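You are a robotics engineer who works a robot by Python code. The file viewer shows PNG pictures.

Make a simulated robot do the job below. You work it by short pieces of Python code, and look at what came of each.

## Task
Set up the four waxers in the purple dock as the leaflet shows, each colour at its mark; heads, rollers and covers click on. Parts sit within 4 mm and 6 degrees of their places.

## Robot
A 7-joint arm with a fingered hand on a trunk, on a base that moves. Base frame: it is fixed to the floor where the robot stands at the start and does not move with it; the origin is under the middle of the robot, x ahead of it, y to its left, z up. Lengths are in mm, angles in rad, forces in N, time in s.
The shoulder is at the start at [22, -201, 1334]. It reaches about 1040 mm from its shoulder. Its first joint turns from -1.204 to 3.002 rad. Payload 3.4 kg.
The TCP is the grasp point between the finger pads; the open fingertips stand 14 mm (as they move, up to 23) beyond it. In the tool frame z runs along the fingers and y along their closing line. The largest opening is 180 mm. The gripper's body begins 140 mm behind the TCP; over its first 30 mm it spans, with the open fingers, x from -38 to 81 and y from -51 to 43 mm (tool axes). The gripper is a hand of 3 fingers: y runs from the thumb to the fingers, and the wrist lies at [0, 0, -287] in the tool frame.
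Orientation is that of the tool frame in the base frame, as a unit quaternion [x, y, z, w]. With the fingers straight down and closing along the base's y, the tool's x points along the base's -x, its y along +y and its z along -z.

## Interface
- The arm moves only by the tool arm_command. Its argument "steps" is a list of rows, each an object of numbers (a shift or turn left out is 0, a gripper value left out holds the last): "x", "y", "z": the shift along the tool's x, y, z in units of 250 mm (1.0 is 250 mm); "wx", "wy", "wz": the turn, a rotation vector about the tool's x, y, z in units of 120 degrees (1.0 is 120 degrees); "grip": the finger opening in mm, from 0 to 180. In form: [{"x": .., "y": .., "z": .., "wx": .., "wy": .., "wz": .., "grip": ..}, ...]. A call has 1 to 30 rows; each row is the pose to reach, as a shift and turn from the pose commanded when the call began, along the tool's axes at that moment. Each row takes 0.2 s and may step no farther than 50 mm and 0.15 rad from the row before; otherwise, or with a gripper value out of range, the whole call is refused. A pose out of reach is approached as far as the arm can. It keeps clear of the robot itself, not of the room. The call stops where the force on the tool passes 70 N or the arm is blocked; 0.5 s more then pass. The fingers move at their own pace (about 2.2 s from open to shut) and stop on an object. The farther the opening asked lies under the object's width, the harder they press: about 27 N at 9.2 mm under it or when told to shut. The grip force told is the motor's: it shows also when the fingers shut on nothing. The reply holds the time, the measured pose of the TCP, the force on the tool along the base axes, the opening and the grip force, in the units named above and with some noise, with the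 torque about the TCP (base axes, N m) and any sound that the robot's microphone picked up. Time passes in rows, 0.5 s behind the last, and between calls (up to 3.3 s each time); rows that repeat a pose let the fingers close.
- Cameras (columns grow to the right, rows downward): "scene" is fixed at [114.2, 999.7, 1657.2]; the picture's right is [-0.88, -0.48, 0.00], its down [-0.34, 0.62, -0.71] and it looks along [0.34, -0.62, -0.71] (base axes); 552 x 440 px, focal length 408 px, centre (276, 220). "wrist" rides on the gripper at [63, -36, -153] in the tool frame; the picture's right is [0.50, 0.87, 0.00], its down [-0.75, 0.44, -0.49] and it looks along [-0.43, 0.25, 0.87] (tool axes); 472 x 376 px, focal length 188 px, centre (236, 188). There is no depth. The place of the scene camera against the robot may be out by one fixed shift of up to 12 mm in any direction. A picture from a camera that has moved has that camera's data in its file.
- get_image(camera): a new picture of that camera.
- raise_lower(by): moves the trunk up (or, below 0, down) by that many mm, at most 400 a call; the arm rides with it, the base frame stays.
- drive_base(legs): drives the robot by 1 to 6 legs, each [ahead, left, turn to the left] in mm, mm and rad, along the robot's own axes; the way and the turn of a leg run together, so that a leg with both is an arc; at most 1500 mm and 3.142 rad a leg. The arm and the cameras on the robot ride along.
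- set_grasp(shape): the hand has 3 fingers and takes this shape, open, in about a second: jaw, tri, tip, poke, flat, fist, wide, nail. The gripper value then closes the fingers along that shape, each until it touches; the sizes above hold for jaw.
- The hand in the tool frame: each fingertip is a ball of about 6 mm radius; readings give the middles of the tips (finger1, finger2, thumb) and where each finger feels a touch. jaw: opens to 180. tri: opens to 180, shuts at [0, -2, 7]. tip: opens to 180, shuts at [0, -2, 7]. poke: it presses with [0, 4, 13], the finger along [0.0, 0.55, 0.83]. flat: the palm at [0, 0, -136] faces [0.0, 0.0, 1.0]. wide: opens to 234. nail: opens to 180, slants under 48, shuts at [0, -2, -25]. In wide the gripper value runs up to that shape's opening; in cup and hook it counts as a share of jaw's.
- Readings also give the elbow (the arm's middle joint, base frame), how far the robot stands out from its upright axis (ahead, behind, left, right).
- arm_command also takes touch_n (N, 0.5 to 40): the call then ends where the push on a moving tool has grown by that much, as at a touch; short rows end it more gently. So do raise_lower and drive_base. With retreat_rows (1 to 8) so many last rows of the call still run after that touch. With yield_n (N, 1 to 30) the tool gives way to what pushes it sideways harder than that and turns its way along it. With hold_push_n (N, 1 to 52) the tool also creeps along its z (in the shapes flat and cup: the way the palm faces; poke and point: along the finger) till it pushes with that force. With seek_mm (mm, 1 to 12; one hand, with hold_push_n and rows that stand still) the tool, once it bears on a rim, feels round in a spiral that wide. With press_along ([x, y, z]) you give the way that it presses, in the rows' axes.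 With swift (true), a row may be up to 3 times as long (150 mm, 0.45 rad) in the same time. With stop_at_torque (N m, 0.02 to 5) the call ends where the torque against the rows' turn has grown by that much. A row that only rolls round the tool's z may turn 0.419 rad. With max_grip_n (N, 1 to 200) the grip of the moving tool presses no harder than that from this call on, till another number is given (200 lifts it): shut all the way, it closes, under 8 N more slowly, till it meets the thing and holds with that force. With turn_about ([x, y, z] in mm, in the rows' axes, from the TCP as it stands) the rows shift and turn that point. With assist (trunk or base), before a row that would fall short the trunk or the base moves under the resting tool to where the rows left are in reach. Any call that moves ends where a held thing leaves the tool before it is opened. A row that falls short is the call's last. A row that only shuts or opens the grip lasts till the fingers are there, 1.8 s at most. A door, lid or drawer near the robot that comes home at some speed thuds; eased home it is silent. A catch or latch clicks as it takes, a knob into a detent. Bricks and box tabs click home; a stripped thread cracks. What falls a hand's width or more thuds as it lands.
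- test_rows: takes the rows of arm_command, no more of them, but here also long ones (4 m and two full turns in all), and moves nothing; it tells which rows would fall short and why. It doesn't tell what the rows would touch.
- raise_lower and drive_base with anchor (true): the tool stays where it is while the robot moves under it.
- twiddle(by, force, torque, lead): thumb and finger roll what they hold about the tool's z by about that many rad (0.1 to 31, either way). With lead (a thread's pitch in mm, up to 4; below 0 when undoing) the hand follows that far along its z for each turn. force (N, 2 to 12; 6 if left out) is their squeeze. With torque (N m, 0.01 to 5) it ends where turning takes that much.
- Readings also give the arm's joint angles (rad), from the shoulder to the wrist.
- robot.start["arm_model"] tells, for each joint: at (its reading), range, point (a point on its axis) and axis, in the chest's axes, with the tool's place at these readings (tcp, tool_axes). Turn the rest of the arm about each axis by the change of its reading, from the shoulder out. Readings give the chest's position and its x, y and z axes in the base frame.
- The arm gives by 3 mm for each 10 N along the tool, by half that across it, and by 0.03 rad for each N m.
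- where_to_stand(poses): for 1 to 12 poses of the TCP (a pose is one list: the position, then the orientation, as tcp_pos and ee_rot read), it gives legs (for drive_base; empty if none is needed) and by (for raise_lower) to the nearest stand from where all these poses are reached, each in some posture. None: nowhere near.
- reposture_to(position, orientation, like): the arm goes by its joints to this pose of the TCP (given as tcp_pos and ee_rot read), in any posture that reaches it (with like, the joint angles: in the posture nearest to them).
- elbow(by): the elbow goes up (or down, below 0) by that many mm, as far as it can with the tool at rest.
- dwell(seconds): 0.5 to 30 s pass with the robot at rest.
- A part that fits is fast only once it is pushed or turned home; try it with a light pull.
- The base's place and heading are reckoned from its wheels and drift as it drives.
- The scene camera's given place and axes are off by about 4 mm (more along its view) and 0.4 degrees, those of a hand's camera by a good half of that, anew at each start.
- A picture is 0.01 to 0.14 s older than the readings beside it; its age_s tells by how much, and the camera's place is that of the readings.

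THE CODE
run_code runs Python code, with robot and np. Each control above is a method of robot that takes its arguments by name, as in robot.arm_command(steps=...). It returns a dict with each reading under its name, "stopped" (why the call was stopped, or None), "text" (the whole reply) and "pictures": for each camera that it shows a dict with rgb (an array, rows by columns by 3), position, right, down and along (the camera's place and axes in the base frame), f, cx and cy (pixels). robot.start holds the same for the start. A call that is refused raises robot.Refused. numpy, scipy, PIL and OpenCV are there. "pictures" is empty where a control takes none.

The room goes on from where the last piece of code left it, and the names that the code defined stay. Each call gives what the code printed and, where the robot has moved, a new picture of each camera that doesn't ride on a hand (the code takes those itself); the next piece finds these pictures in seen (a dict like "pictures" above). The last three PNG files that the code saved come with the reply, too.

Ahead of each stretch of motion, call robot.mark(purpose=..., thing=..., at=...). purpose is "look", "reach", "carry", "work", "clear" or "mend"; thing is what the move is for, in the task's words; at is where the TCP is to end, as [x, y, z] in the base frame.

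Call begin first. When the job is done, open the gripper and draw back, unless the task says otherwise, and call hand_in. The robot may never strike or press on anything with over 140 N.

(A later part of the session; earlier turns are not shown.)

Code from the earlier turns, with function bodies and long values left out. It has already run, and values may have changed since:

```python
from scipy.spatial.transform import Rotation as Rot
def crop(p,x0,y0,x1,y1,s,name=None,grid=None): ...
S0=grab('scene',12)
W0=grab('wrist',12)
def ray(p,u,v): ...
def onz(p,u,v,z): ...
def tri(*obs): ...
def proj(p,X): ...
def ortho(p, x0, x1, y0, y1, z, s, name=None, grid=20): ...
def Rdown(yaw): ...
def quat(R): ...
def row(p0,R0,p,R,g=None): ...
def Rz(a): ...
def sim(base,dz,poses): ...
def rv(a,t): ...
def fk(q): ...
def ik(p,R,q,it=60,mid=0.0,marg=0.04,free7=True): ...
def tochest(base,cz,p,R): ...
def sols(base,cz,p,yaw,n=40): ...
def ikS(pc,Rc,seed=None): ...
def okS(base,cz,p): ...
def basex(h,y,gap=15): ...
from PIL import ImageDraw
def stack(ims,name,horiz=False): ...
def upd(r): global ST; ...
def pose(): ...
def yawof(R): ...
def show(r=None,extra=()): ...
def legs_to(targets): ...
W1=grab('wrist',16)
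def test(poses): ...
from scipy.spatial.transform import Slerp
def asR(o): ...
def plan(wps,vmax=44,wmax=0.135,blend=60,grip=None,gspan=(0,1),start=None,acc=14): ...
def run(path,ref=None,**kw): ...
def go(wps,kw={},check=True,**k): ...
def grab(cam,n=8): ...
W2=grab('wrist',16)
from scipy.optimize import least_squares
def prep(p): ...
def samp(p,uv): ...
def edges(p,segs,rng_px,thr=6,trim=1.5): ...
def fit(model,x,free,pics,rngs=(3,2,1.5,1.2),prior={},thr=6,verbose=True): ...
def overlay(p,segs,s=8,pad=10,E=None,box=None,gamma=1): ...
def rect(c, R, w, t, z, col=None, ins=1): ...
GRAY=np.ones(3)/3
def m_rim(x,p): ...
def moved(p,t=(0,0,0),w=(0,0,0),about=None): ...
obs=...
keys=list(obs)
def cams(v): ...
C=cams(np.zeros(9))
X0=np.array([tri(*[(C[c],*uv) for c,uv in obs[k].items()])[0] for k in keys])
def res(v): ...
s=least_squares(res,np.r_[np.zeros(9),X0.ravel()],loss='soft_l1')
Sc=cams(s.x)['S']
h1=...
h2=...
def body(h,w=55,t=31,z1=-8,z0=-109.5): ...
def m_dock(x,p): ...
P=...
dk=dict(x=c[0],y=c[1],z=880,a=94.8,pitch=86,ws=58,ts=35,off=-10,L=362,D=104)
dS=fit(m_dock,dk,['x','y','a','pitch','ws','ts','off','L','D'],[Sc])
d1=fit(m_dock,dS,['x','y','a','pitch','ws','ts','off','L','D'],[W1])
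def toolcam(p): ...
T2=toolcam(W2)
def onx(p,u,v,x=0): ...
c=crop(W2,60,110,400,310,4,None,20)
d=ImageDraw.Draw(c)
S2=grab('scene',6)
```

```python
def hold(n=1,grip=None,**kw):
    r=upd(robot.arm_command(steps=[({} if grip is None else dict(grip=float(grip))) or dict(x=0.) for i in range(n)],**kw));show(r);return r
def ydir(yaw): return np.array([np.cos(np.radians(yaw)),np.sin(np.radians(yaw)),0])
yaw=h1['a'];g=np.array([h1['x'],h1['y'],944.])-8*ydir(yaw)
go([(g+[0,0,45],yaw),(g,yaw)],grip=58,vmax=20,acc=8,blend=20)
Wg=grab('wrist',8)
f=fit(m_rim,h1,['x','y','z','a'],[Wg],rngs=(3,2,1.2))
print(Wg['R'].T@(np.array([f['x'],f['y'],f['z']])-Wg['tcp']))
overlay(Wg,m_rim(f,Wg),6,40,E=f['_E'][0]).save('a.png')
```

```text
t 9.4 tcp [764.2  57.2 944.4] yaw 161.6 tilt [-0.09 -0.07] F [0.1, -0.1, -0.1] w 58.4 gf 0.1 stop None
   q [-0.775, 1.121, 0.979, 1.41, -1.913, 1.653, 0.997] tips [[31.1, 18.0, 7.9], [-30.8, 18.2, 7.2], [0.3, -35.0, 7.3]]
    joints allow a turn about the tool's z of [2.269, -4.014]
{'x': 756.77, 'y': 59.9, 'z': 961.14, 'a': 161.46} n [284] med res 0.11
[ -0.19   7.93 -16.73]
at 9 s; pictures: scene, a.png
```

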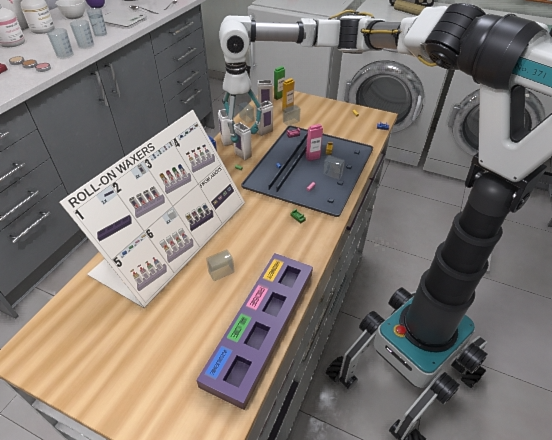

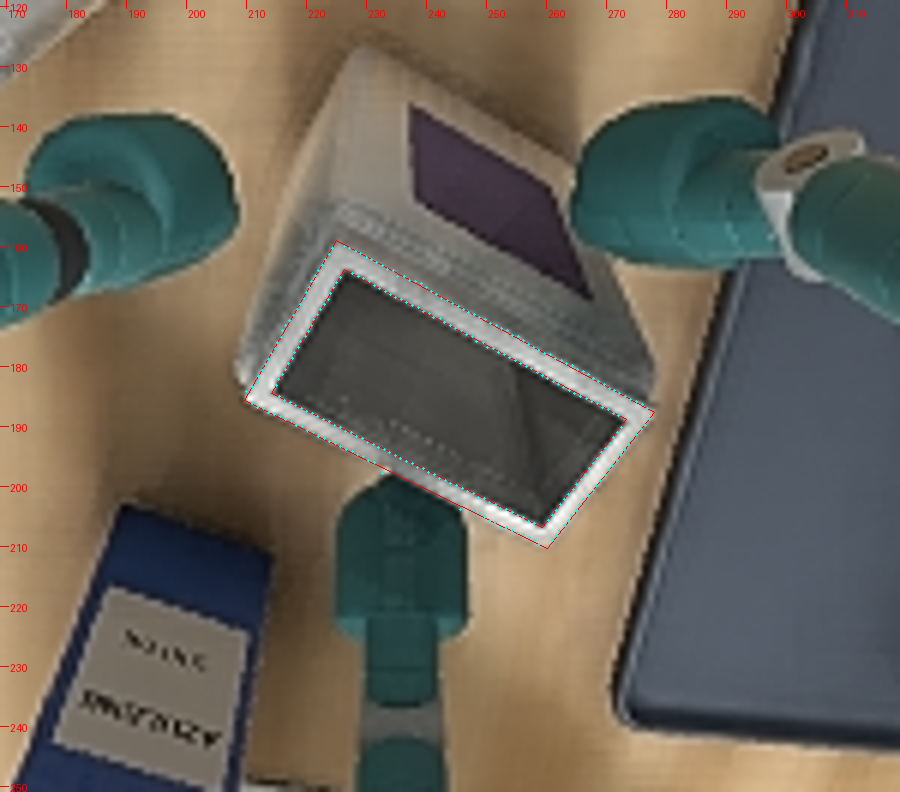

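```python
r=hold(1,grip=0,max_grip_n=15);print(r['text'])
Wh=grab('wrist',8)
f2=fit(m_rim,f,['x','y','z','a'],[Wh],rngs=(3,2,1.2))
print(Wh['R'].T@(np.array([f2['x'],f2['y'],f2['z']])-Wh['tcp']))
overlay(Wh,m_rim(f2,Wh),6,40,E=f2['_E'][0]).save('a.png')
```

```text
t 10.8 tcp [764.3  57.2 944.2] yaw 161.4 tilt [0. 0.] F [-0.4, -0.3, -0.6] w 36.3 gf 10.7 stop None
   q [-0.775, 1.119, 0.979, 1.41, -1.913, 1.653, 0.997] tips [[21.3, 12.1, 6.9], [-21.1, 10.9, 6.9], [0.3, -21.5, 6.8]]
    mean force [0.13, -0.03, -0.01]
    touch [[17.7, 12.3, 7.5], [-17.3, 11.1, 7.0], [-0.8, -19.2, 5.7]]
    joints allow a turn about the tool's z of [2.269, -4.014]
time_s: 10.8
tcp_pos: [764.3, 57.2, 944.2]
ee_rot: [-0.584, 0.812, 0.0, 0.0]
force: [-0.4, -0.3, -0.6]
mean force: [0.13, -0.03, -0.01]
ft_torque: [0.0, 0.0, 0.01]
grip_width: 36.3
gripper_force: 10.7
shape: jaw
fingertips: [[21.3, 12.1, 6.9], [-21.1, 10.9, 6.9], [0.3, -21.5, 6.8]]
touch: [[17.7, 12.3, 7.5], [-17.3, 11.1, 7.0], [-0.8, -19.2, 5.7]]
joint angles: [-0.775, 1.119, 0.979, 1.41, -1.913, 1.653, 0.997]
elbow: [500.8, -188.9, 1216.0]
joints allow a turn about the tool's z of: [2.269, -4.014]
trunk travel left (down, up): [-439.0, 103.0]
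robot x, y, heading: [4.8, 76.2, 1.202]
stands out: [324.0, 287.0, 270.0, 822.0]
chest position: [12.4, 73.9, 1330.6]
chest axes: [[0.36, 0.9329, -0.0069], [-0.9329, 0.36, 0.0071], [0.0092, 0.0039, 1.0]]
{'x': 754.96, 'y': 62.37, 'z': 960.84, 'a': 160.16} n [269] med res 0.11
[ -1.93  10.5  -16.64]
at 11 s; pictures: scene, a.png
```

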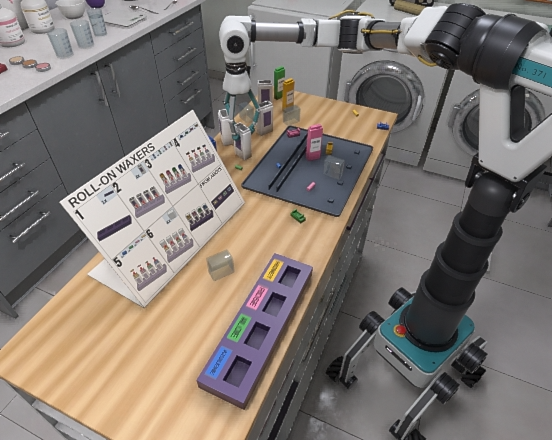

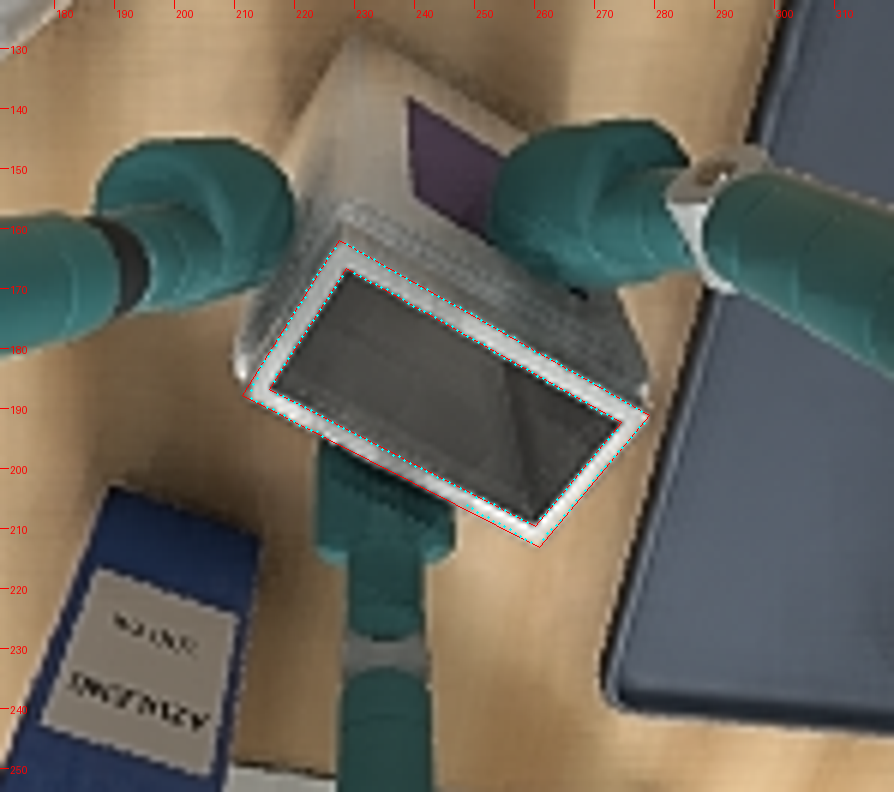

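```python
def PR(x):
    return np.array([x['x'],x['y'],x['z']]),Rz(x['a'])@Rot.from_rotvec(np.radians([x.get('rx',0),x.get('ry',0),0])).as_matrix()
def m_heater(x,p):
    c,R=PR(x);o=rect(c,R,x['wi'],x['ti'],0,GRAY,-1)+rect(c,R,x['wo'],x['to'],0,GRAY,1)
    cl=R.T@(p['position']-c);sy=np.sign(cl[1])
    y=sy*x['t']/2;Pp=[c+R@np.array([a*x['wp']/2,y,z]) for a,z in((1,x['p1']),(-1,x['p1']),(-1,x['p0']),(1,x['p0']))]
    vis=abs(cl[1])>x['t']/2+15
    for i in range(4): o.append((Pp[i],Pp[(i+1)%4],(np.mean(Pp,0),-np.array([0,1.,0]))) if vis else None)
    return o
HD=dict(wi=45.2,ti=21.2,wo=50.6,to=27.2,t=32,wp=32,p1=-25,p0=-70)
hA={**h1,**HD,'z':960};hB={**h2,**HD,'z':960}
def m_two(x,p):
    b=dict(x);b.update(x=x['x2'],y=x['y2'],a=x['a2'])
    return m_heater(x,p)+(m_heater(b,p) if p is W2 else [])
hA.update(x2=h2['x'],y2=h2['y'],a2=h2['a'])
for uv in [(156.3,79),(171.7,79),(188.3,100.5),(177.7,105)]:
    c,R=PR(hB);o,d=ray(W2,*uv);ol=R.T@(o-c);dl=R.T@d;print(ol+dl*(np.sign(ol[1])*16-ol[1])/dl[1])
hh=fit(m_two,hA,['x','y','z','a','x2','y2','a2','wi','ti','wo','to','t','wp','p1','p0'],[W2,Wg],rngs=(4,3,2,1.2),prior={'t':1.})
stack([overlay(W2,m_two(hh,W2),6,E=hh['_E'][0]),overlay(Wg,m_two(hh,Wg),6,E=hh['_E'][1])],'a.png',True)
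```

```text
[-16.8  16.  -26.2]
[-17.56  16.   -83.57]
[ 15.23  16.   -81.28]
[ 15.61  16.   -25.72]
{'x': 757.23, 'y': 58.18, 'z': 964.36, 'a': 161.42, 'x2': 849.1, 'y2': 18.49, 'a2': 136.76, 'wi': 44.21, 'ti': 20.76, 'wo': 49.39, 'to': 26.55, 't': 33.66, 'wp': 31.48, 'p1': -19.88, 'p0': -74.75} n [614, 363] med res 0.10
at 11 s; pictures: a.png
```

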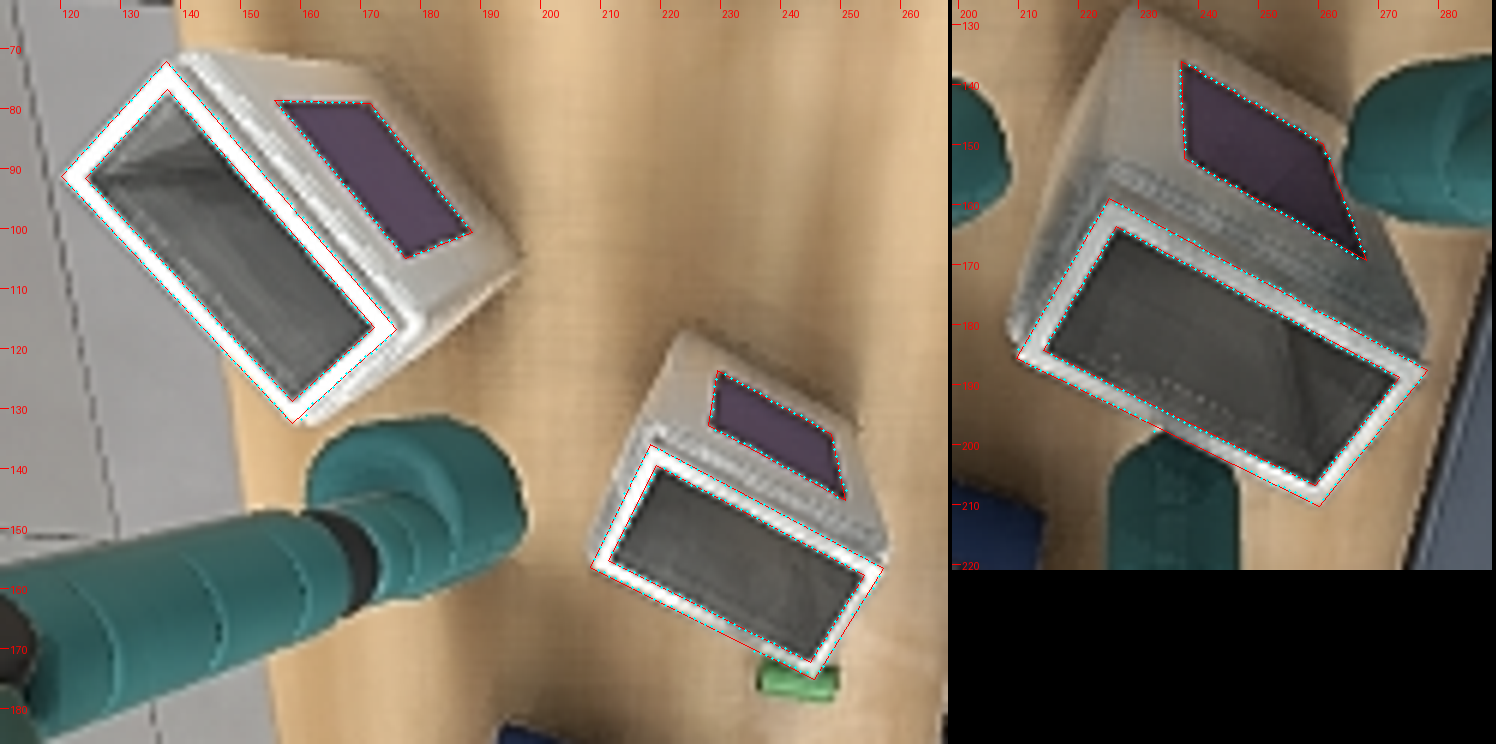

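```python
HD={k:hh[k] for k in HD}
DK=dict(x=357.8,y=589.0,z=880,a=94.3,pitch=86.65,ws=57.5,ts=35.7,off=-12.2,L=362.5,D=104.3)
def slot(i,d=None):
    d=d or DK;return np.array([d['x'],d['y'],d['z']])+Rz(d['a'])@[(i-1.5)*d['pitch'],0,0]
p0,R0=pose();yaw=275.5
t=slot(0)-Rdown(yaw)@[-1,11.2,0];t[2]=990
robot.mark(purpose='carry',thing='first heater',at=[t[0],t[1],952])
go([(p0+[0,0,85],R0,45),((520,280,1045),230,120),(t+[0,0,45],yaw,45),(t,yaw)])
Wp=grab('wrist',10);crop(Wp,0,0,472,376,3,'a.png',20)
```

```text
t 16.3 tcp [367.9 470.9 988.6] yaw 275.3 tilt [-0.46  0.09] F [0.6, 0.0, -1.3] w 35.1 gf 15.1 stop None
   q [-1.07, 2.435, 0.707, 1.744, -1.241, 1.018, 0.318] tips [[19.6, 12.9, 8.1], [-19.8, 12.5, 7.6], [-0.3, -20.2, 5.6]]
    touch [[17.1, 13.9, 6.6], [-17.1, 13.2, 7.3], [-0.1, -17.8, 5.1]]
    joints allow a turn about the tool's z of [2.793, -3.316]
at 16 s; pictures: scene, a.png
```

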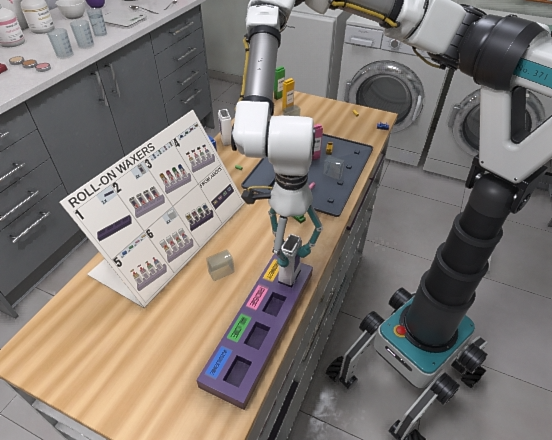

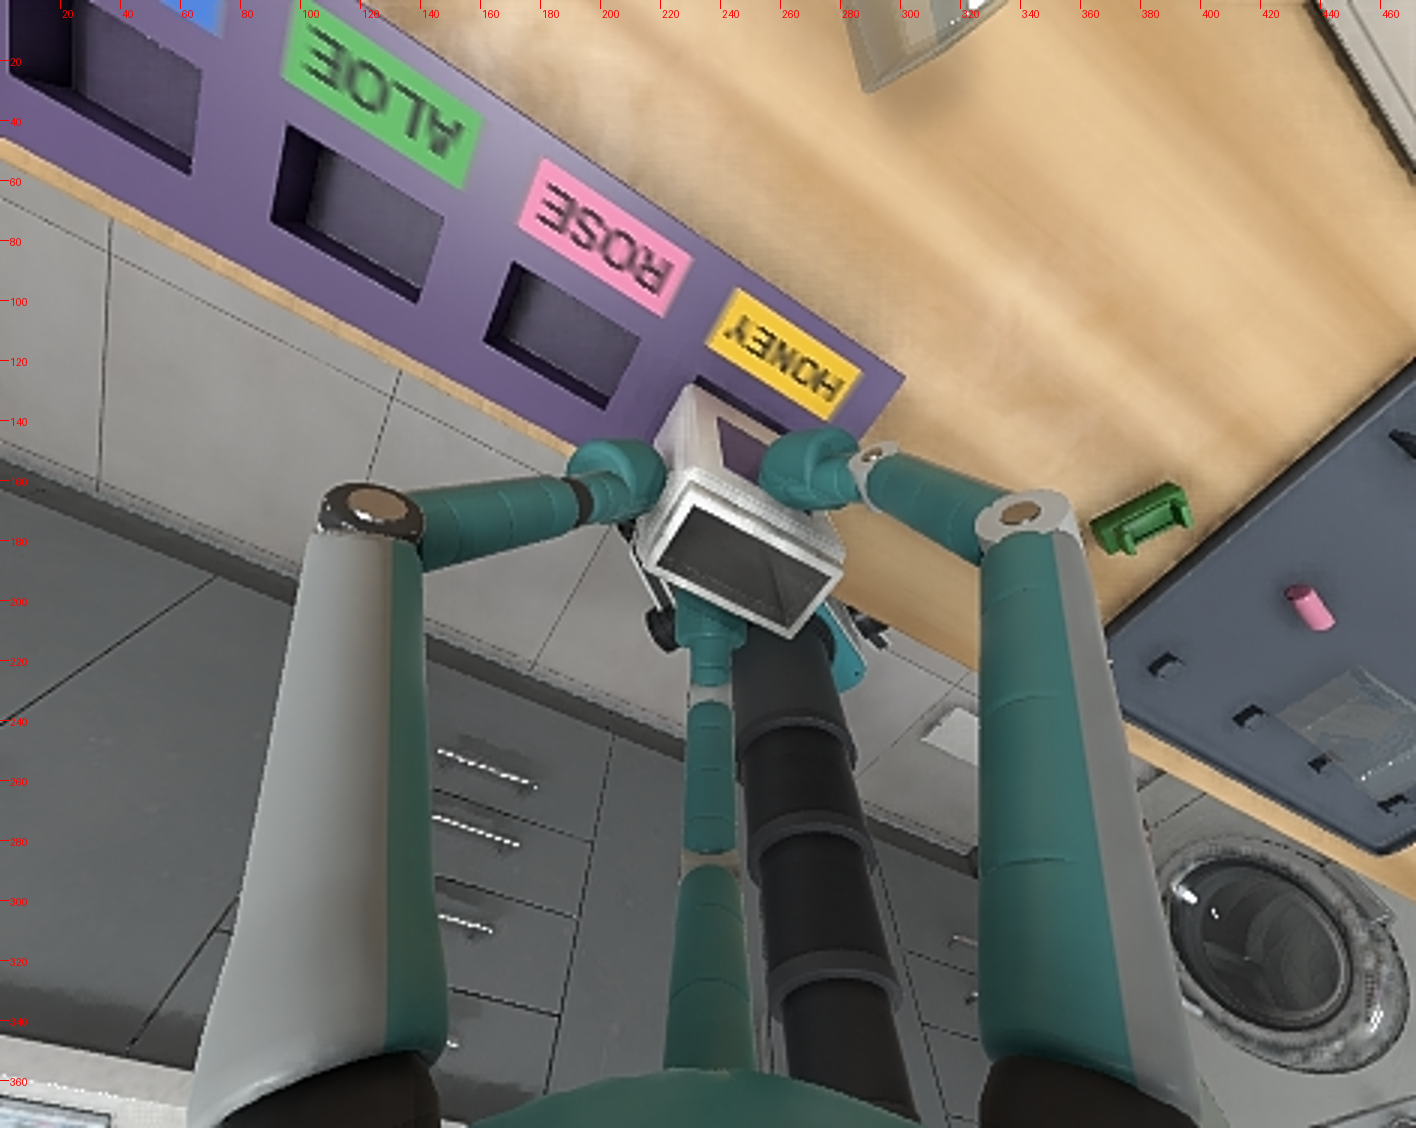

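```python
def m_dock(x,p):
    c,R=PR(x);o=[]
    for i in range(4): o+=rect(c+R@[(i-1.5)*x['pitch'],0,0],R,x['ws'],x['ts'],0,GRAY,-1) if i in x.get('use',(0,1,2,3)) else [None]*4
    r=rect(c+R@[0,x['off'],0],R,x['L'],x['D'],0)
    cl=R.T@(p['position']-c)
    # outer edges only where the top's edge is the silhouette
    vis=[cl[1]<x['off']+x['D']/2-5,cl[0]>-x['L']/2+5,cl[1]>x['off']-x['D']/2+5,cl[0]<x['L']/2-5]
    o+=[s if v else None for s,v in zip(r,vis)]
    if 'lo' in x:
        for i in range(4): o+=rect(c+R@[(i-1.5)*x['pitch'],x['lo'],0],R,x['lw'],x['lt'],0,GRAY,1)
    return o
DK.update(lo=-42,lw=70,lt=26,rx=0,ry=0)
dS=fit(m_dock,DK,['x','y','a','pitch','ws','ts','off','L','D','lo','lw','lt'],[Sc]);
for k in ['off','L','D','lo','lw','lt']:DK[k]=dS[k]
dp=fit(m_dock,{**DK,'use':(1,2,3)},['x','y','z','a'],[Wp],rngs=(4,3,2,1.2))
dp2=fit(m_dock,dp,['x','y','z','a','rx','ry','ws','ts','lo','lw','lt','off','D'],[Wp],rngs=(2,1.2))
def held(h,p0,p1):
    # move a fitted part from picture p0's hand pose to p1's
    c,R=PR(h);D=p1['R']@p0['R'].T;c=p1['tcp']+D@(c-p0['tcp']);R=D@R
    a=np.degrees(np.arctan2(R[1,0],R[0,0]))%360;w=np.degrees(Rot.from_matrix(Rz(a).T@R).as_rotvec())
    o=dict(h);o.update(x=c[0],y=c[1],z=c[2],a=a,rx=w[0],ry=w[1]);return o
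hg_=fit(m_heater,{**f2,**HD,'z':964,'x':755.4,'y':60.7,'rx':0,'ry':0},['x','y','z','a','rx','ry'],[Wh])
hp_=fit(m_heater,held(hg_,Wh,Wp),['x','y','z','a','rx','ry'],[Wp])
for h,p in((hg_,Wh),(hp_,Wp)):
    c,R=PR(h);b=c+R@[0,0,-114];print('top',p['R'].T@(c-p['tcp']),'bottom',p['R'].T@(b-p['tcp']),b)
print(slot(0,dp),slot(0,dp2))
c,R=PR(hp_);bot=rect(c,R,54,32.5,-114)
overlay(Wp,m_dock(dp,Wp),4,E=dp['_E'][0],box=(0,0,320,220)).save('a.png')
overlay(Wp,m_heater(hp_,Wp)+bot+rect(slot(0,dp),Rz(dp['a']),57.5,35.7,0),12,E=hp_['_E'][0]).save('b.png')
```

```text
{'x': 358.3, 'y': 588.53, 'a': 94.34, 'pitch': 86.81, 'ws': 57.75, 'ts': 35.66, 'off': -12.19, 'L': 363.02, 'D': 104.3, 'lo': -43.75, 'lw': 66.91, 'lt': 26.67} n [702] med res 0.07
{'x': 356.45, 'y': 586.45, 'z': 882.64, 'a': 94.4} n [1031] med res 0.20
{'x': 357.01, 'y': 586.13, 'z': 882.98, 'a': 94.44, 'rx': 1.48, 'ry': -0.19, 'ws': 58.26, 'ts': 35.89, 'lo': -42.91, 'lw': 65.31, 'lt': 26.12, 'off': -12.2, 'D': 104.35} n [1262] med res 0.10
{'x': 755.55, 'y': 60.45, 'z': 964.38, 'a': 159.95, 'rx': 0.37, 'ry': 0.53} n [312] med res 0.09
Traceback (most recent call last):
  File "code25", line 24, in <module>
    hp_=fit(m_heater,held(hg_,Wh,Wp),['x','y','z','a','rx','ry'],[Wp])
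  File "code17", line 54, in fit
    s=least_squares(res,[x[k] for k in free],loss='soft_l1',f_scale=0.3,diff_step=None,x_scale=1.0)
  File "code17", line 49, in res
    A[U]=proj(p,np.array([sg[i][0] for i in U]));B[U]=proj(p,np.array([sg[i][1] for i in U]))
                          ~~~~~^^^
TypeError: 'NoneType' object is not subscriptable
at 16 s; pictures: none, as the robot has not moved
```

```python
def fit(model,x,free,pics,rngs=(3,2,1.5,1.2),prior={},thr=6,verbose=True):
    x=dict(x);x.pop('_E',None);x00=dict(x)
    for rg in rngs:
        E=[edges(p,model(x,p),rg,thr) for p in pics]
        def res(v):
            y=dict(x);y.update(zip(free,v));y['_all']=x;out=[]
            for p,e in zip(pics,E):
                if not len(e):continue
                sg=model(y,p)
                idx=e[:,0].astype(int);U=np.unique(idx)
                A=np.zeros((len(sg),2));B=A.copy()
                A[U]=proj(p,np.array([sg[i][0] for i in U]));B[U]=proj(p,np.array([sg[i][1] for i in U]))
                a,b=A[idx],B[idx];d=b-a;d/=np.linalg.norm(d,axis=1)[:,None]
                out.append(p.get('wt',1)*((e[:,1]-a[:,0])*d[:,1]-(e[:,2]-a[:,1])*d[:,0]))
            out.append(np.array([(y[k]-x00[k])/prior.get(k,50) for k in free]))
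            return np.concatenate(out)
        v0=np.array([x[k] for k in free],float)
        s=least_squares(lambda v:res(v+v0),np.zeros(len(free))+1e-3,loss='soft_l1',f_scale=0.3,diff_step=None)
        x.update(zip(free,s.x+v0))
    if verbose: print({k:round(float(x[k]),2) for k in free},'n',[len(e) for e in E],'med res %.2f'%np.median(np.abs(s.fun)))
    x['_E']=E
    return x
def camloc(x,p):
    x=x.get('_all',x);c,R=PR(x);return R.T@(p['position']-c)
def m_heater(x,p):
    c,R=PR(x);o=rect(c,R,x['wi'],x['ti'],0,GRAY,-1)+rect(c,R,x['wo'],x['to'],0,GRAY,1)
    cl=camloc(x,p);sy=np.sign(cl[1])
    y=sy*x['t']/2;Pp=[c+R@np.array([a*x['wp']/2,y,z]) for a,z in((1,x['p1']),(-1,x['p1']),(-1,x['p0']),(1,x['p0']))]
    vis=abs(cl[1])>x['t']/2+15
    for i in range(4): o.append((Pp[i],Pp[(i+1)%4],(np.mean(Pp,0),-np.array([0,1.,0]))) if vis else None)
    return o
print(held(hg_,Wh,Wp)['a'],{k:held(hg_,Wh,Wp)[k] for k in('x','y','z','rx','ry')})
hp_=fit(m_heater,held(hg_,Wh,Wp),['x','y','z','a','rx','ry'],[Wp])
for h,p in((hg_,Wh),(hp_,Wp)):
    c,R=PR(h);b=c+R@[0,0,-114];print('top',p['R'].T@(c-p['tcp']),'bottom',p['R'].T@(b-p['tcp']),b)
print(slot(0,dp),slot(0,dp2))
c,R=PR(hp_);bot=rect(c,R,54,32.5,-114)
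overlay(Wp,m_dock(dp,Wp),4,E=dp['_E'][0],box=(0,0,320,220)).save('a.png')
overlay(Wp,m_heater(hp_,Wp)+bot+rect(slot(0,dp),Rz(dp['a']),57.5,35.7,0),12,E=hp_['_E'][0]).save('b.png')
```

```text
273.773982661212 {'x': np.float64(368.6250510358604), 'y': np.float64(461.5480784545379), 'z': np.float64(1008.761379637446), 'rx': np.float64(-0.08808933071425343), 'ry': np.float64(0.6532394502233632)}
{'x': 368.96, 'y': 459.48, 'z': 1008.18, 'a': 274.38, 'rx': -0.81, 'ry': 1.75} n [300] med res 0.11
top [ -0.3    9.33 -20.18] bottom [ 0.46  8.3  93.81] [756.29  59.4  850.39]
top [ -0.14  11.42 -19.61] bottom [-0.8   8.19 94.34] [367.1  462.83 894.25]
[366.41 456.86 882.64] [367.07 456.54 882.98]
at 16 s; pictures: a.png, b.png
```

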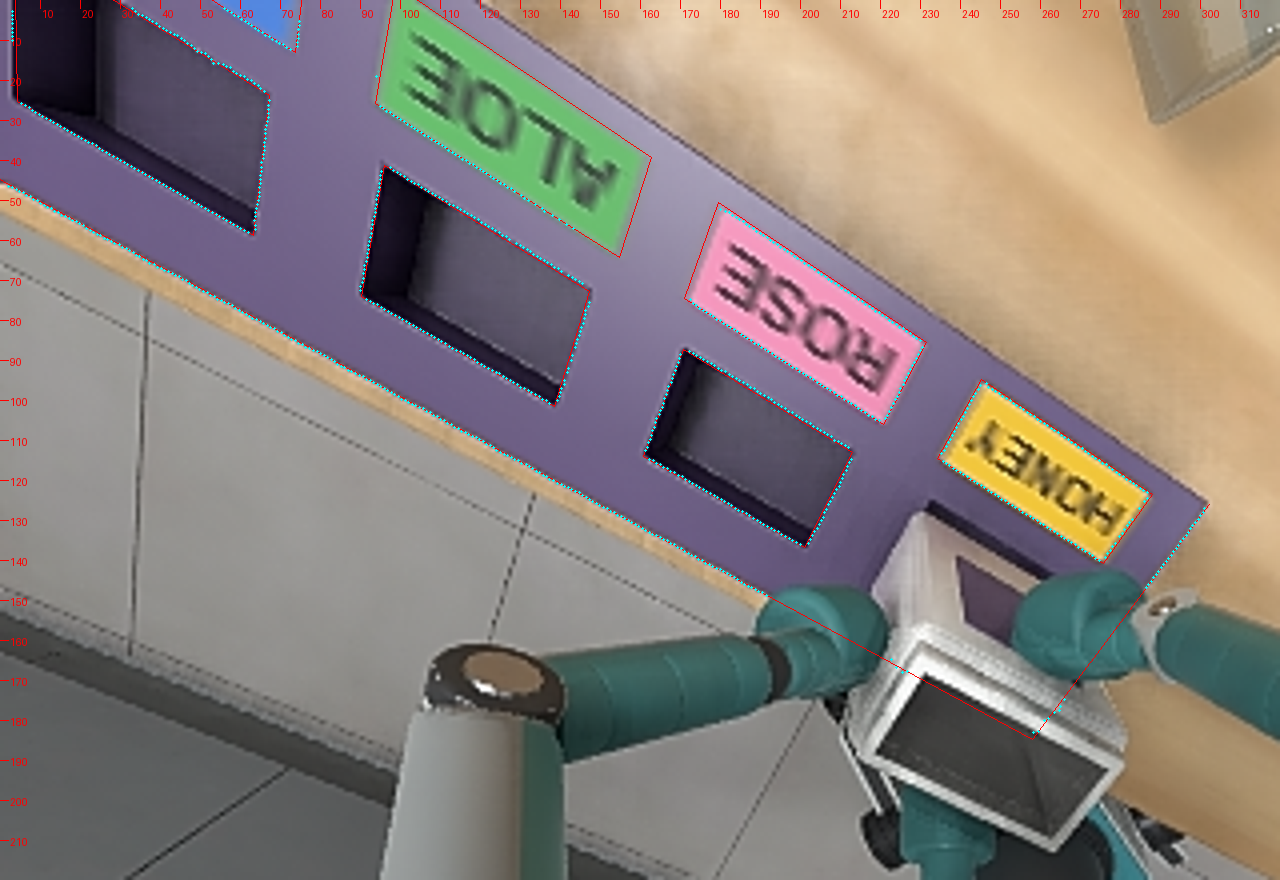

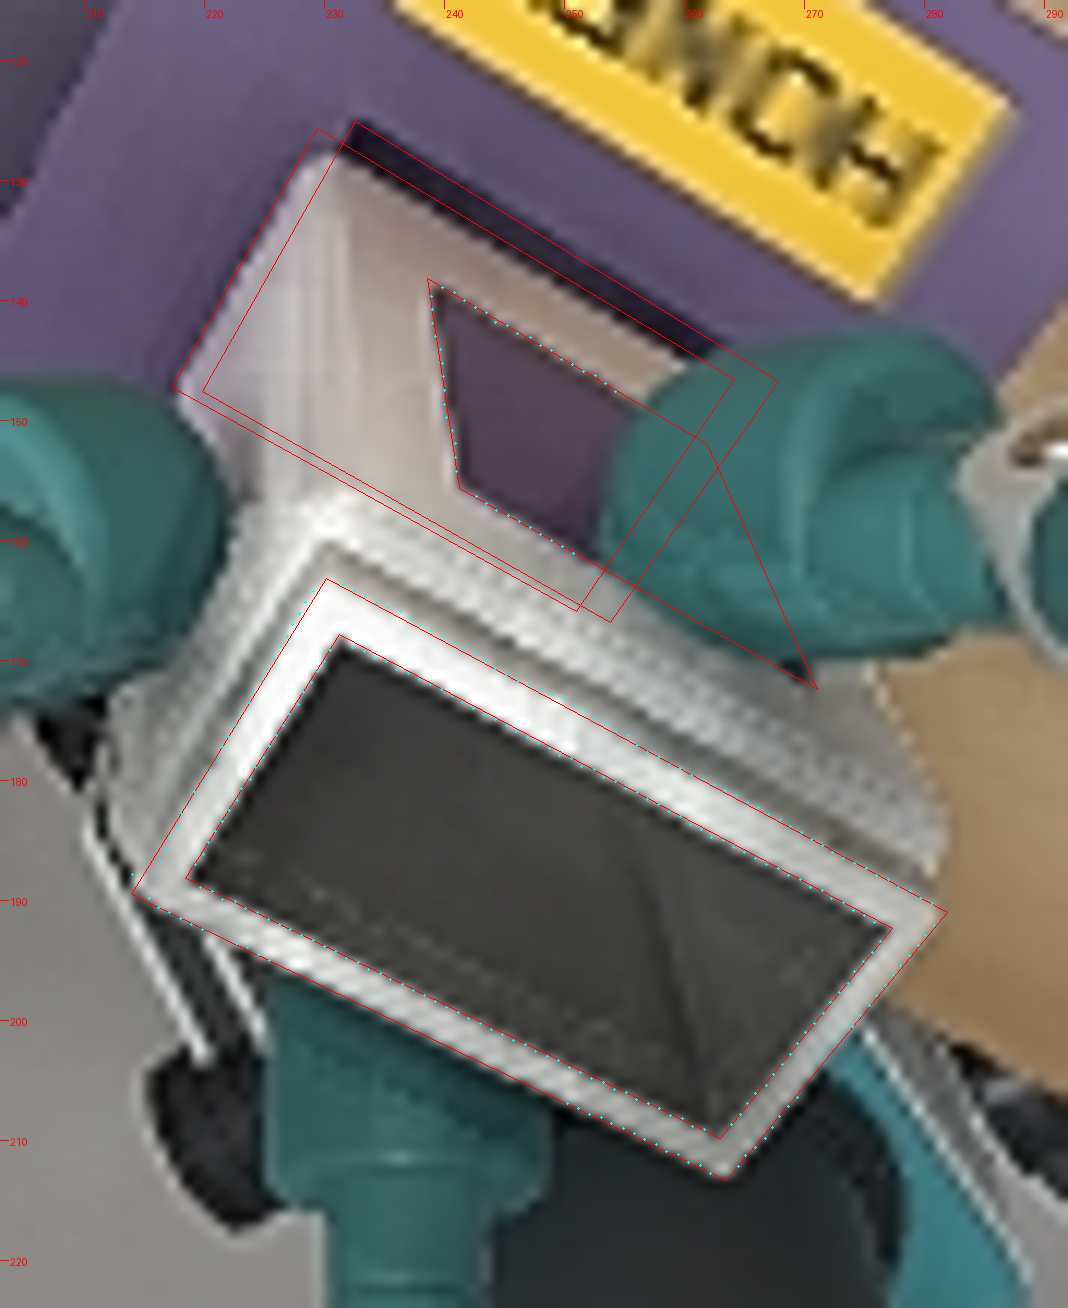

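```python
def toolfor(h,p,c_t,a_t,level=1.0):
    c,R=PR(h)
    if abs((a_t-h['a']+180)%360-180)>90:a_t+=180
    Rt=Rz(a_t)@Rot.from_rotvec((1-level)*np.radians([h.get('rx',0),h.get('ry',0),0])).as_matrix()
    D=Rt@R.T
    return np.array(c_t)+D@(p['tcp']-c),D@p['R']
def line(pa,Ra,pb,Rb,n,g=None):
    sl=Slerp([0,1],Rot.from_matrix([Ra,Rb]))
    return [(pa+(pb-pa)*f,sl(f).as_matrix(),g) for f in np.arange(1,n+1)/n]
cs=slot(2,dp)+Rz(dp['a'])@[57.5/2,-35.7/2,0];print(proj(Wp,cs),[ (d,proj(Wp,cs-[0,0,d])) for d in (15,20,25)])
s0=(slot(0,dp)+slot(0,dp2))/2
pa,Ra=toolfor(hp_,Wp,s0+[0,0,114+5],dp['a'])
p0,R0=pose();print(pa-p0)
path=line(p0,R0,pa,Ra,2)+line(pa,Ra,pa-[0,0,36],Ra,9)
r=run(path,touch_n=5);show(r)
Wq=grab('wrist',6);crop(Wq,130,70,330,250,5,'a.png',20)
```

```text
[96.21 41.47] [(15, array([104.54,  43.76])), (20, array([107.1 ,  44.47])), (25, array([109.57,  45.15]))]
[-1.9  -3.36 -6.71]
t 19.1 tcp [363.8 469.5 957.1] yaw 275.5 tilt [ 0.78 -1.91] F [0.6, 1.3, 0.9] w 35.9 gf 15.0 stop stopped in row 11: the force on the tool changed by as much as was asked; the commanded pose now lies on the row's line, as far along as the tool got
   q [-1.124, 2.487, 0.682, 1.71, -1.251, 0.986, 0.33] tips [[20.5, 13.2, 6.6], [-20.1, 14.6, 7.0], [-0.3, -20.2, 5.6]]
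    touch [[17.8, 14.8, 7.5], [-15.9, 14.1, 7.0], [-0.2, -16.3, 5.8]]
    joints allow a turn about the tool's z of [2.618, -3.316]
    stopped in row 11 the force on the tool changed by as much as was asked; the commanded pose now lies on the row's line, as far along as the tool got
at 19 s; pictures: scene, a.png
```

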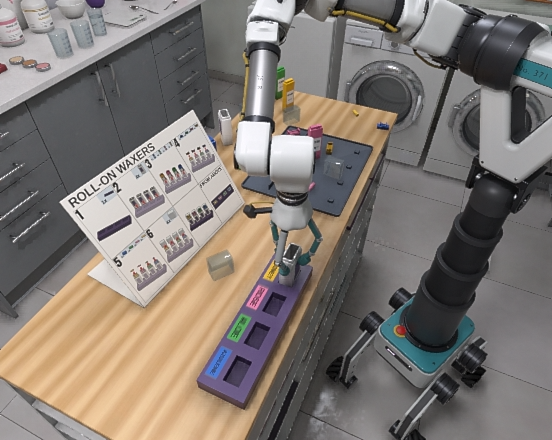

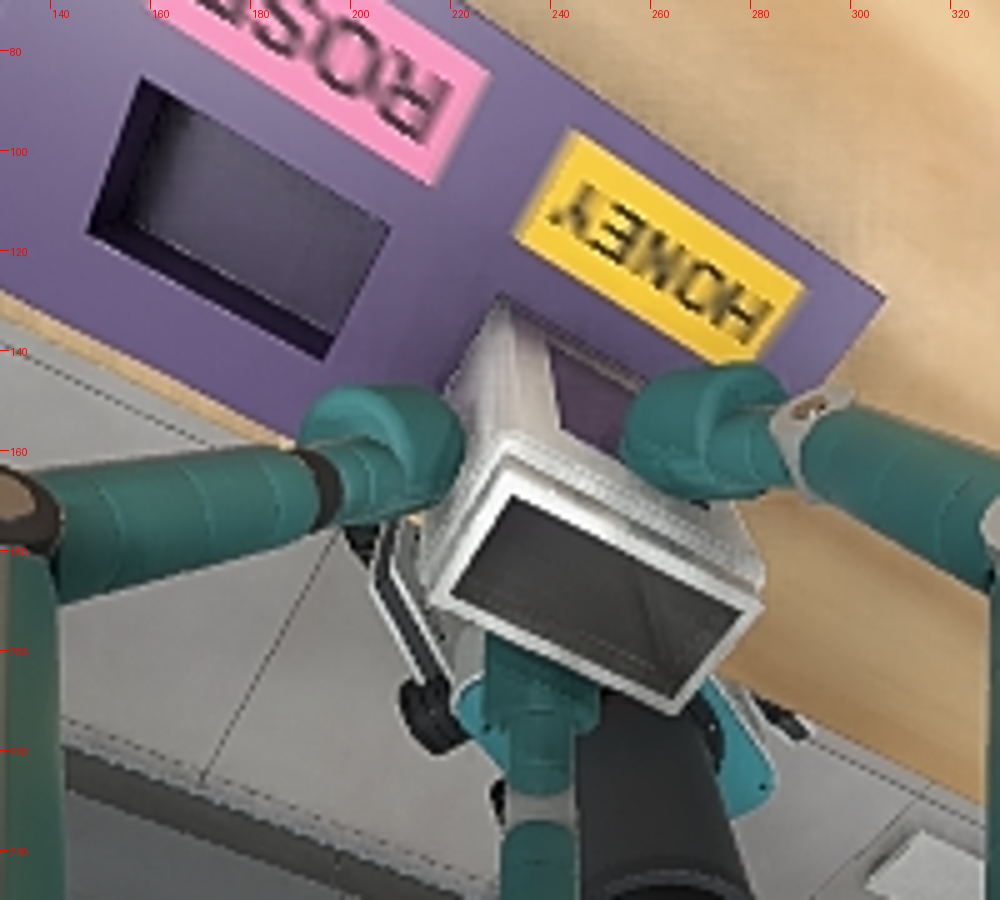

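```python
PICS={'W1':W1,'W2':W2,'Wg':Wg,'Wh':Wh,'Wp':Wp,'Wq':Wq}
def release(w):
    robot.mark(purpose='clear',thing=CUR,at=[float(v) for v in pose()[0]+[0,0,50]])
    return upd(robot.arm_command(steps=[dict(grip=float(w))]))
CUR='first heater'
show(release(58))
p0,R0=pose();yaw=316.8
g=np.array([849.1,18.5,944.])-9*ydir(yaw)
CUR='second heater';robot.mark(purpose='reach',thing=CUR,at=g.tolist())
go([(p0+[0,0,90],R0,45),((600,200,1060),300,120),(g+[0,0,105],yaw,45),(g+[0,0,60],yaw)])
W3=PICS['W3']=grab('wrist',10);crop(W3,0,0,472,376,3,'a.png',20)
h2=fit(m_heater,{**HD,'x':849.1,'y':18.5,'z':964,'a':136.8},['x','y','a'],[W3],rngs=(5,3,2,1.2))
h2z=fit(m_heater,h2,['x','y','z','a'],[W3],rngs=(2,1.2))
overlay(W3,m_heater(h2,W3),8,E=h2['_E'][0]).save('b.png')
```

```text
t 20.4 tcp [363.6 469.4 957. ] yaw 275.6 tilt [ 0.67 -1.92] F [-0.3, -0.4, -0.8] w 57.8 gf 0.0 stop None
   q [-1.124, 2.485, 0.682, 1.71, -1.251, 0.986, 0.33] tips [[31.2, 17.8, 8.2], [-29.9, 17.4, 7.2], [-0.1, -35.1, 6.5]]
    mean force [0.2, 0.2, 0.2]
    joints allow a turn about the tool's z of [2.618, -3.316]
t 25.7 tcp [ 842.6   23.6 1004.3] yaw 316.7 tilt [0.27 0.24] F [0.2, -0.1, 0.1] w 58.4 gf 0.0 stop None
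   q [-0.749, 1.258, 1.08, 1.096, -1.915, 1.716, -1.937] tips [[31.2, 17.8, 8.2], [-29.9, 17.4, 7.2], [-0.1, -35.1, 6.5]]
    joints allow a turn about the tool's z of [5.061, -1.047]
{'x': 849.6, 'y': 20.25, 'a': 136.79} n [263] med res 0.08
{'x': 849.6, 'y': 19.95, 'z': 963.19, 'a': 136.78} n [263] med res 0.08
at 26 s; pictures: scene, a.png, b.png
```

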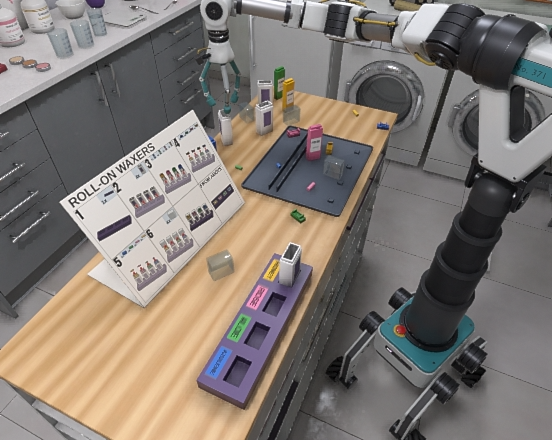

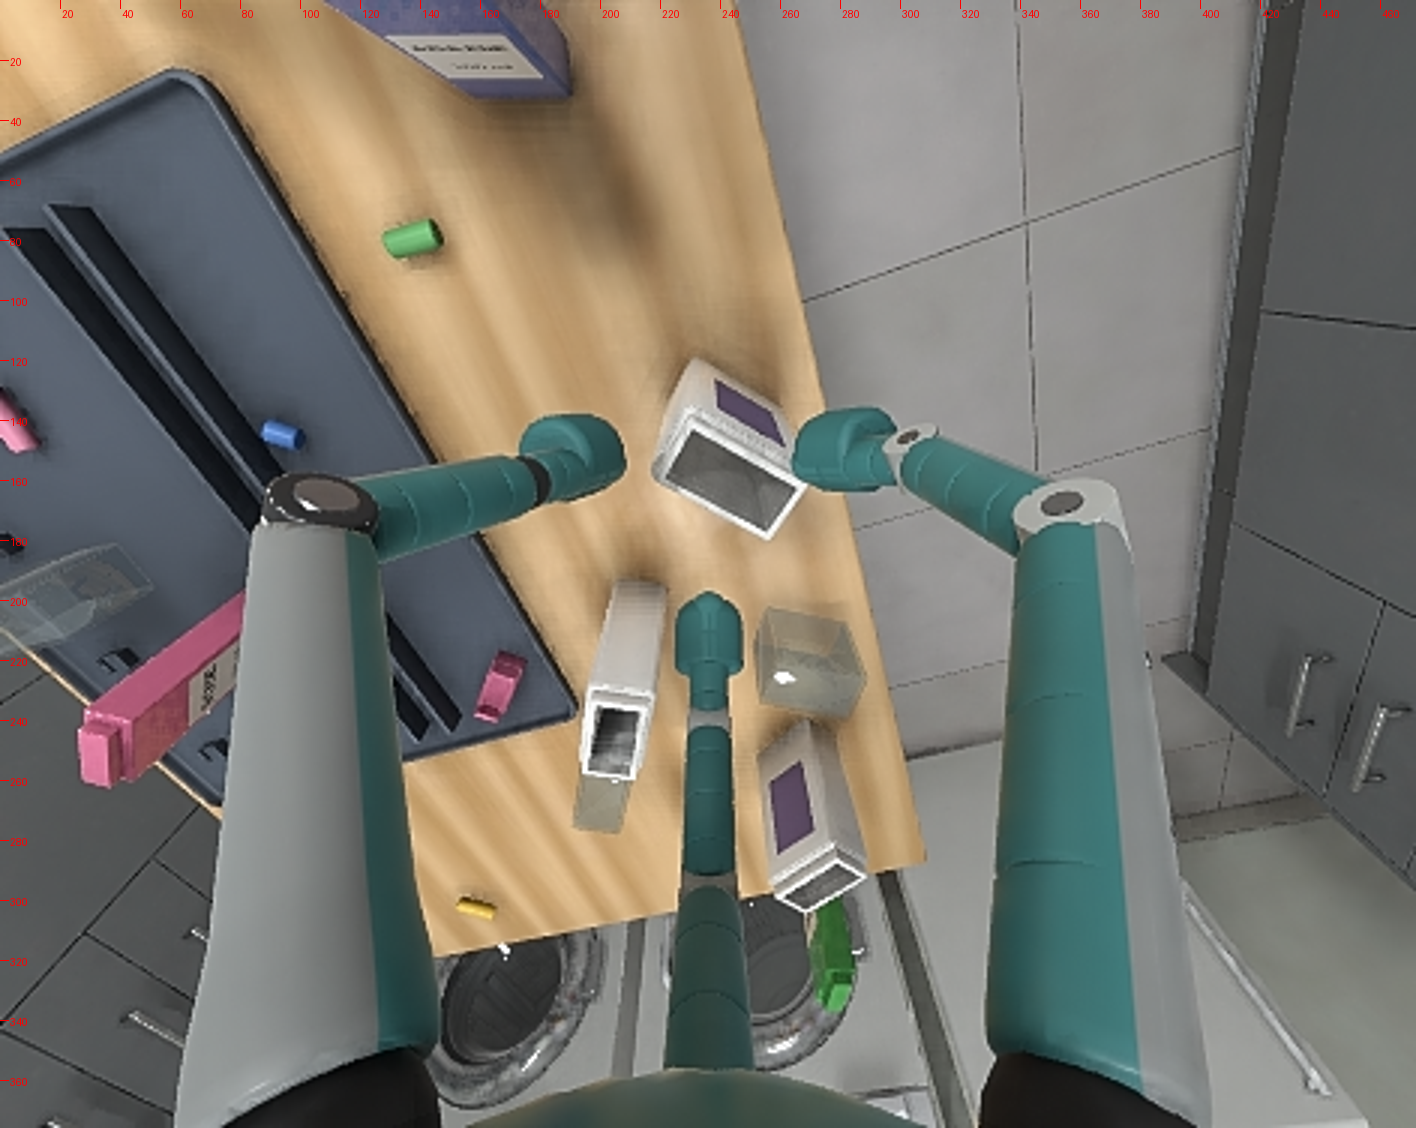

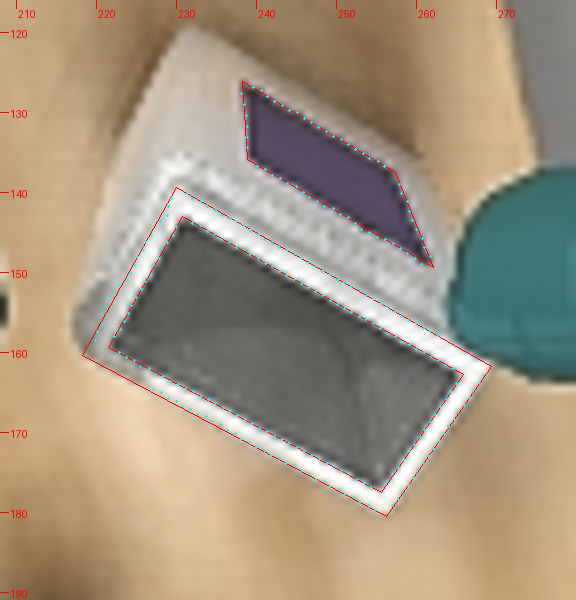

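```python
def near(a,ref): return a+180*np.round((ref-a)/180)
def grasp_box(h,zg,yoff,force,w=None,xoff=0):
    p0,R0=pose();yaw=near(h['a'],yawof(R0))
    g=np.array([h['x'],h['y'],zg])-Rdown(yaw)@[xoff,yoff,0]
    dz=p0[2]-zg
    go([(g+[0,0,dz*0.6],yaw),(g,yaw)],vmax=22,acc=8,blend=20,grip=w,check=False)
    r=hold(1,grip=0,max_grip_n=force)
    return grab('wrist',6)
def carry(lift,via,t,yaw,above=45,**k):
    p0,R0=pose()
    return go([(p0+[0,0,lift],R0,min(45,lift*.55))]+via+[(t+[0,0,above],yaw,above),(t,yaw)],**k)
Wh=PICS['Wh2']=grasp_box(h2,944,10.5,15)
hg_=fit(m_heater,{**h2,'rx':0,'ry':0},['x','y','z','a','rx','ry'],[Wh])
def inhand(h,p,d):
    c,R=PR(h);print('top',p['R'].T@(c-p['tcp']),'bottom',p['R'].T@(c+R@[0,0,-d]-p['tcp']),'world bottom',c+R@[0,0,-d])
inhand(hg_,Wh,114)
DK.update(x=356.7,y=586.3,z=882.8,a=94.4,ws=58,ts=35.8,lo=-42.9,lw=65.3,lt=26.1)
t,Rt=toolfor(hg_,Wh,slot(1)+[0,0,114+12],274.4,level=0);print(t,yawof(Rt))
if abs(yawof(Rt)-274)>90: raise Exception('yaw')
robot.mark(purpose='carry',thing=CUR,at=(t-[0,0,32]).tolist())
# pass on the label side of the standing heater
carry(90,[((600,190,1050),300,100),((470,500,1040),278,70)],t,yawof(Rt),above=35)
Wp=PICS['Wp2']=grab('wrist',10)
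dp=fit(m_dock,{**DK,'use':(2,3)},['x','y','z','a'],[Wp],rngs=(4,3,2,1.2))
hp_=fit(m_heater,held(hg_,Wh,Wp),['x','y','z','a','rx','ry'],[Wp]);inhand(hp_,Wp,114);print(slot(1,dp))
c,R=PR(hp_);bot=rect(c,R,53,31.5,-114)
overlay(Wp,m_dock(dp,Wp),4,E=dp['_E'][0],box=(60,0,400,240)).save('a.png')
overlay(Wp,m_heater(hp_,Wp)+bot+rect(slot(1,dp),Rz(dp['a']),58,35.8,0),10,E=hp_['_E'][0]).save('b.png')
```

```text
t 27.2 tcp [842.6  27.  943.5] yaw 316.7 tilt [-0.26  0.01] F [-0.7, 0.8, 0.2] w 58.4 gf 0.0 stop None
   q [-0.707, 1.255, 0.883, 1.045, -1.852, 1.574, -1.936] tips [[31.2, 17.8, 8.2], [-29.9, 17.4, 7.2], [-0.1, -35.1, 6.5]]
    joints allow a turn about the tool's z of [5.061, -1.047]
t 29.5 tcp [842.7  28.  942.4] yaw 316.7 tilt [-0.26  0.01] F [0.5, 0.3, -0.3] w 34.3 gf 12.9 stop None
   q [-0.705, 1.255, 0.88, 1.044, -1.85, 1.573, -1.936] tips [[19.6, 10.7, 7.1], [-20.6, 12.0, 6.1], [-0.4, -18.2, 6.6]]
    mean force [0.16, 0.01, -0.04]
    touch [[15.7, 10.9, 7.1], [-18.5, 12.2, 6.1], [-0.2, -14.2, 6.5]]
    joints allow a turn about the tool's z of [5.061, -1.047]
{'x': 851.25, 'y': 19.1, 'z': 961.82, 'a': 136.91, 'rx': 0.02, 'ry': -0.9} n [308] med res 0.10
top [ -0.66  12.26 -19.46] bottom [-0.38 10.86 94.53] world bottom [849.91  20.3  847.84]
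[359.73 555.44 989.38] 274.16149027561636
Traceback (most recent call last):
  File "code29", line 23, in <module>
    carry(90,[((600,190,1050),300,100),((470,500,1040),278,70)],t,yawof(Rt),above=35)
    ~~~~~^^^^^^^^^^^^^^^^^^^^^^^^^^^^^^^^^^^^^^^^^^^^^^^^^^^^^^^^^^^^^^^^^^^^^^^^^^^^
  File "code29", line 12, in carry
    return go([(p0+[0,0,lift],R0,min(45,lift*.55))]+via+[(t+[0,0,above],yaw,above),(t,yaw)],**k)
  File "code15", line 47, in go
    assert t.startswith('every row'),t
           ~~~~~~~~~~~~^^^^^^^^^^^^^
AssertionError: would fall short: row 21, 22 (row 21: joint 1, 2 at its end (1 is at the shoulder); short by 8.0 mm and 0.0 rad; another posture of the arm reaches the last pose; with assist the robot looks for a place from which the rows are in reach)
fingertips at the last pose, as now bent (base frame): [[379.0, 543.0, 981.0], [338.0, 539.0, 982.0], [357.0, 570.0, 982.0]]
at 29 s; pictures: scene
```

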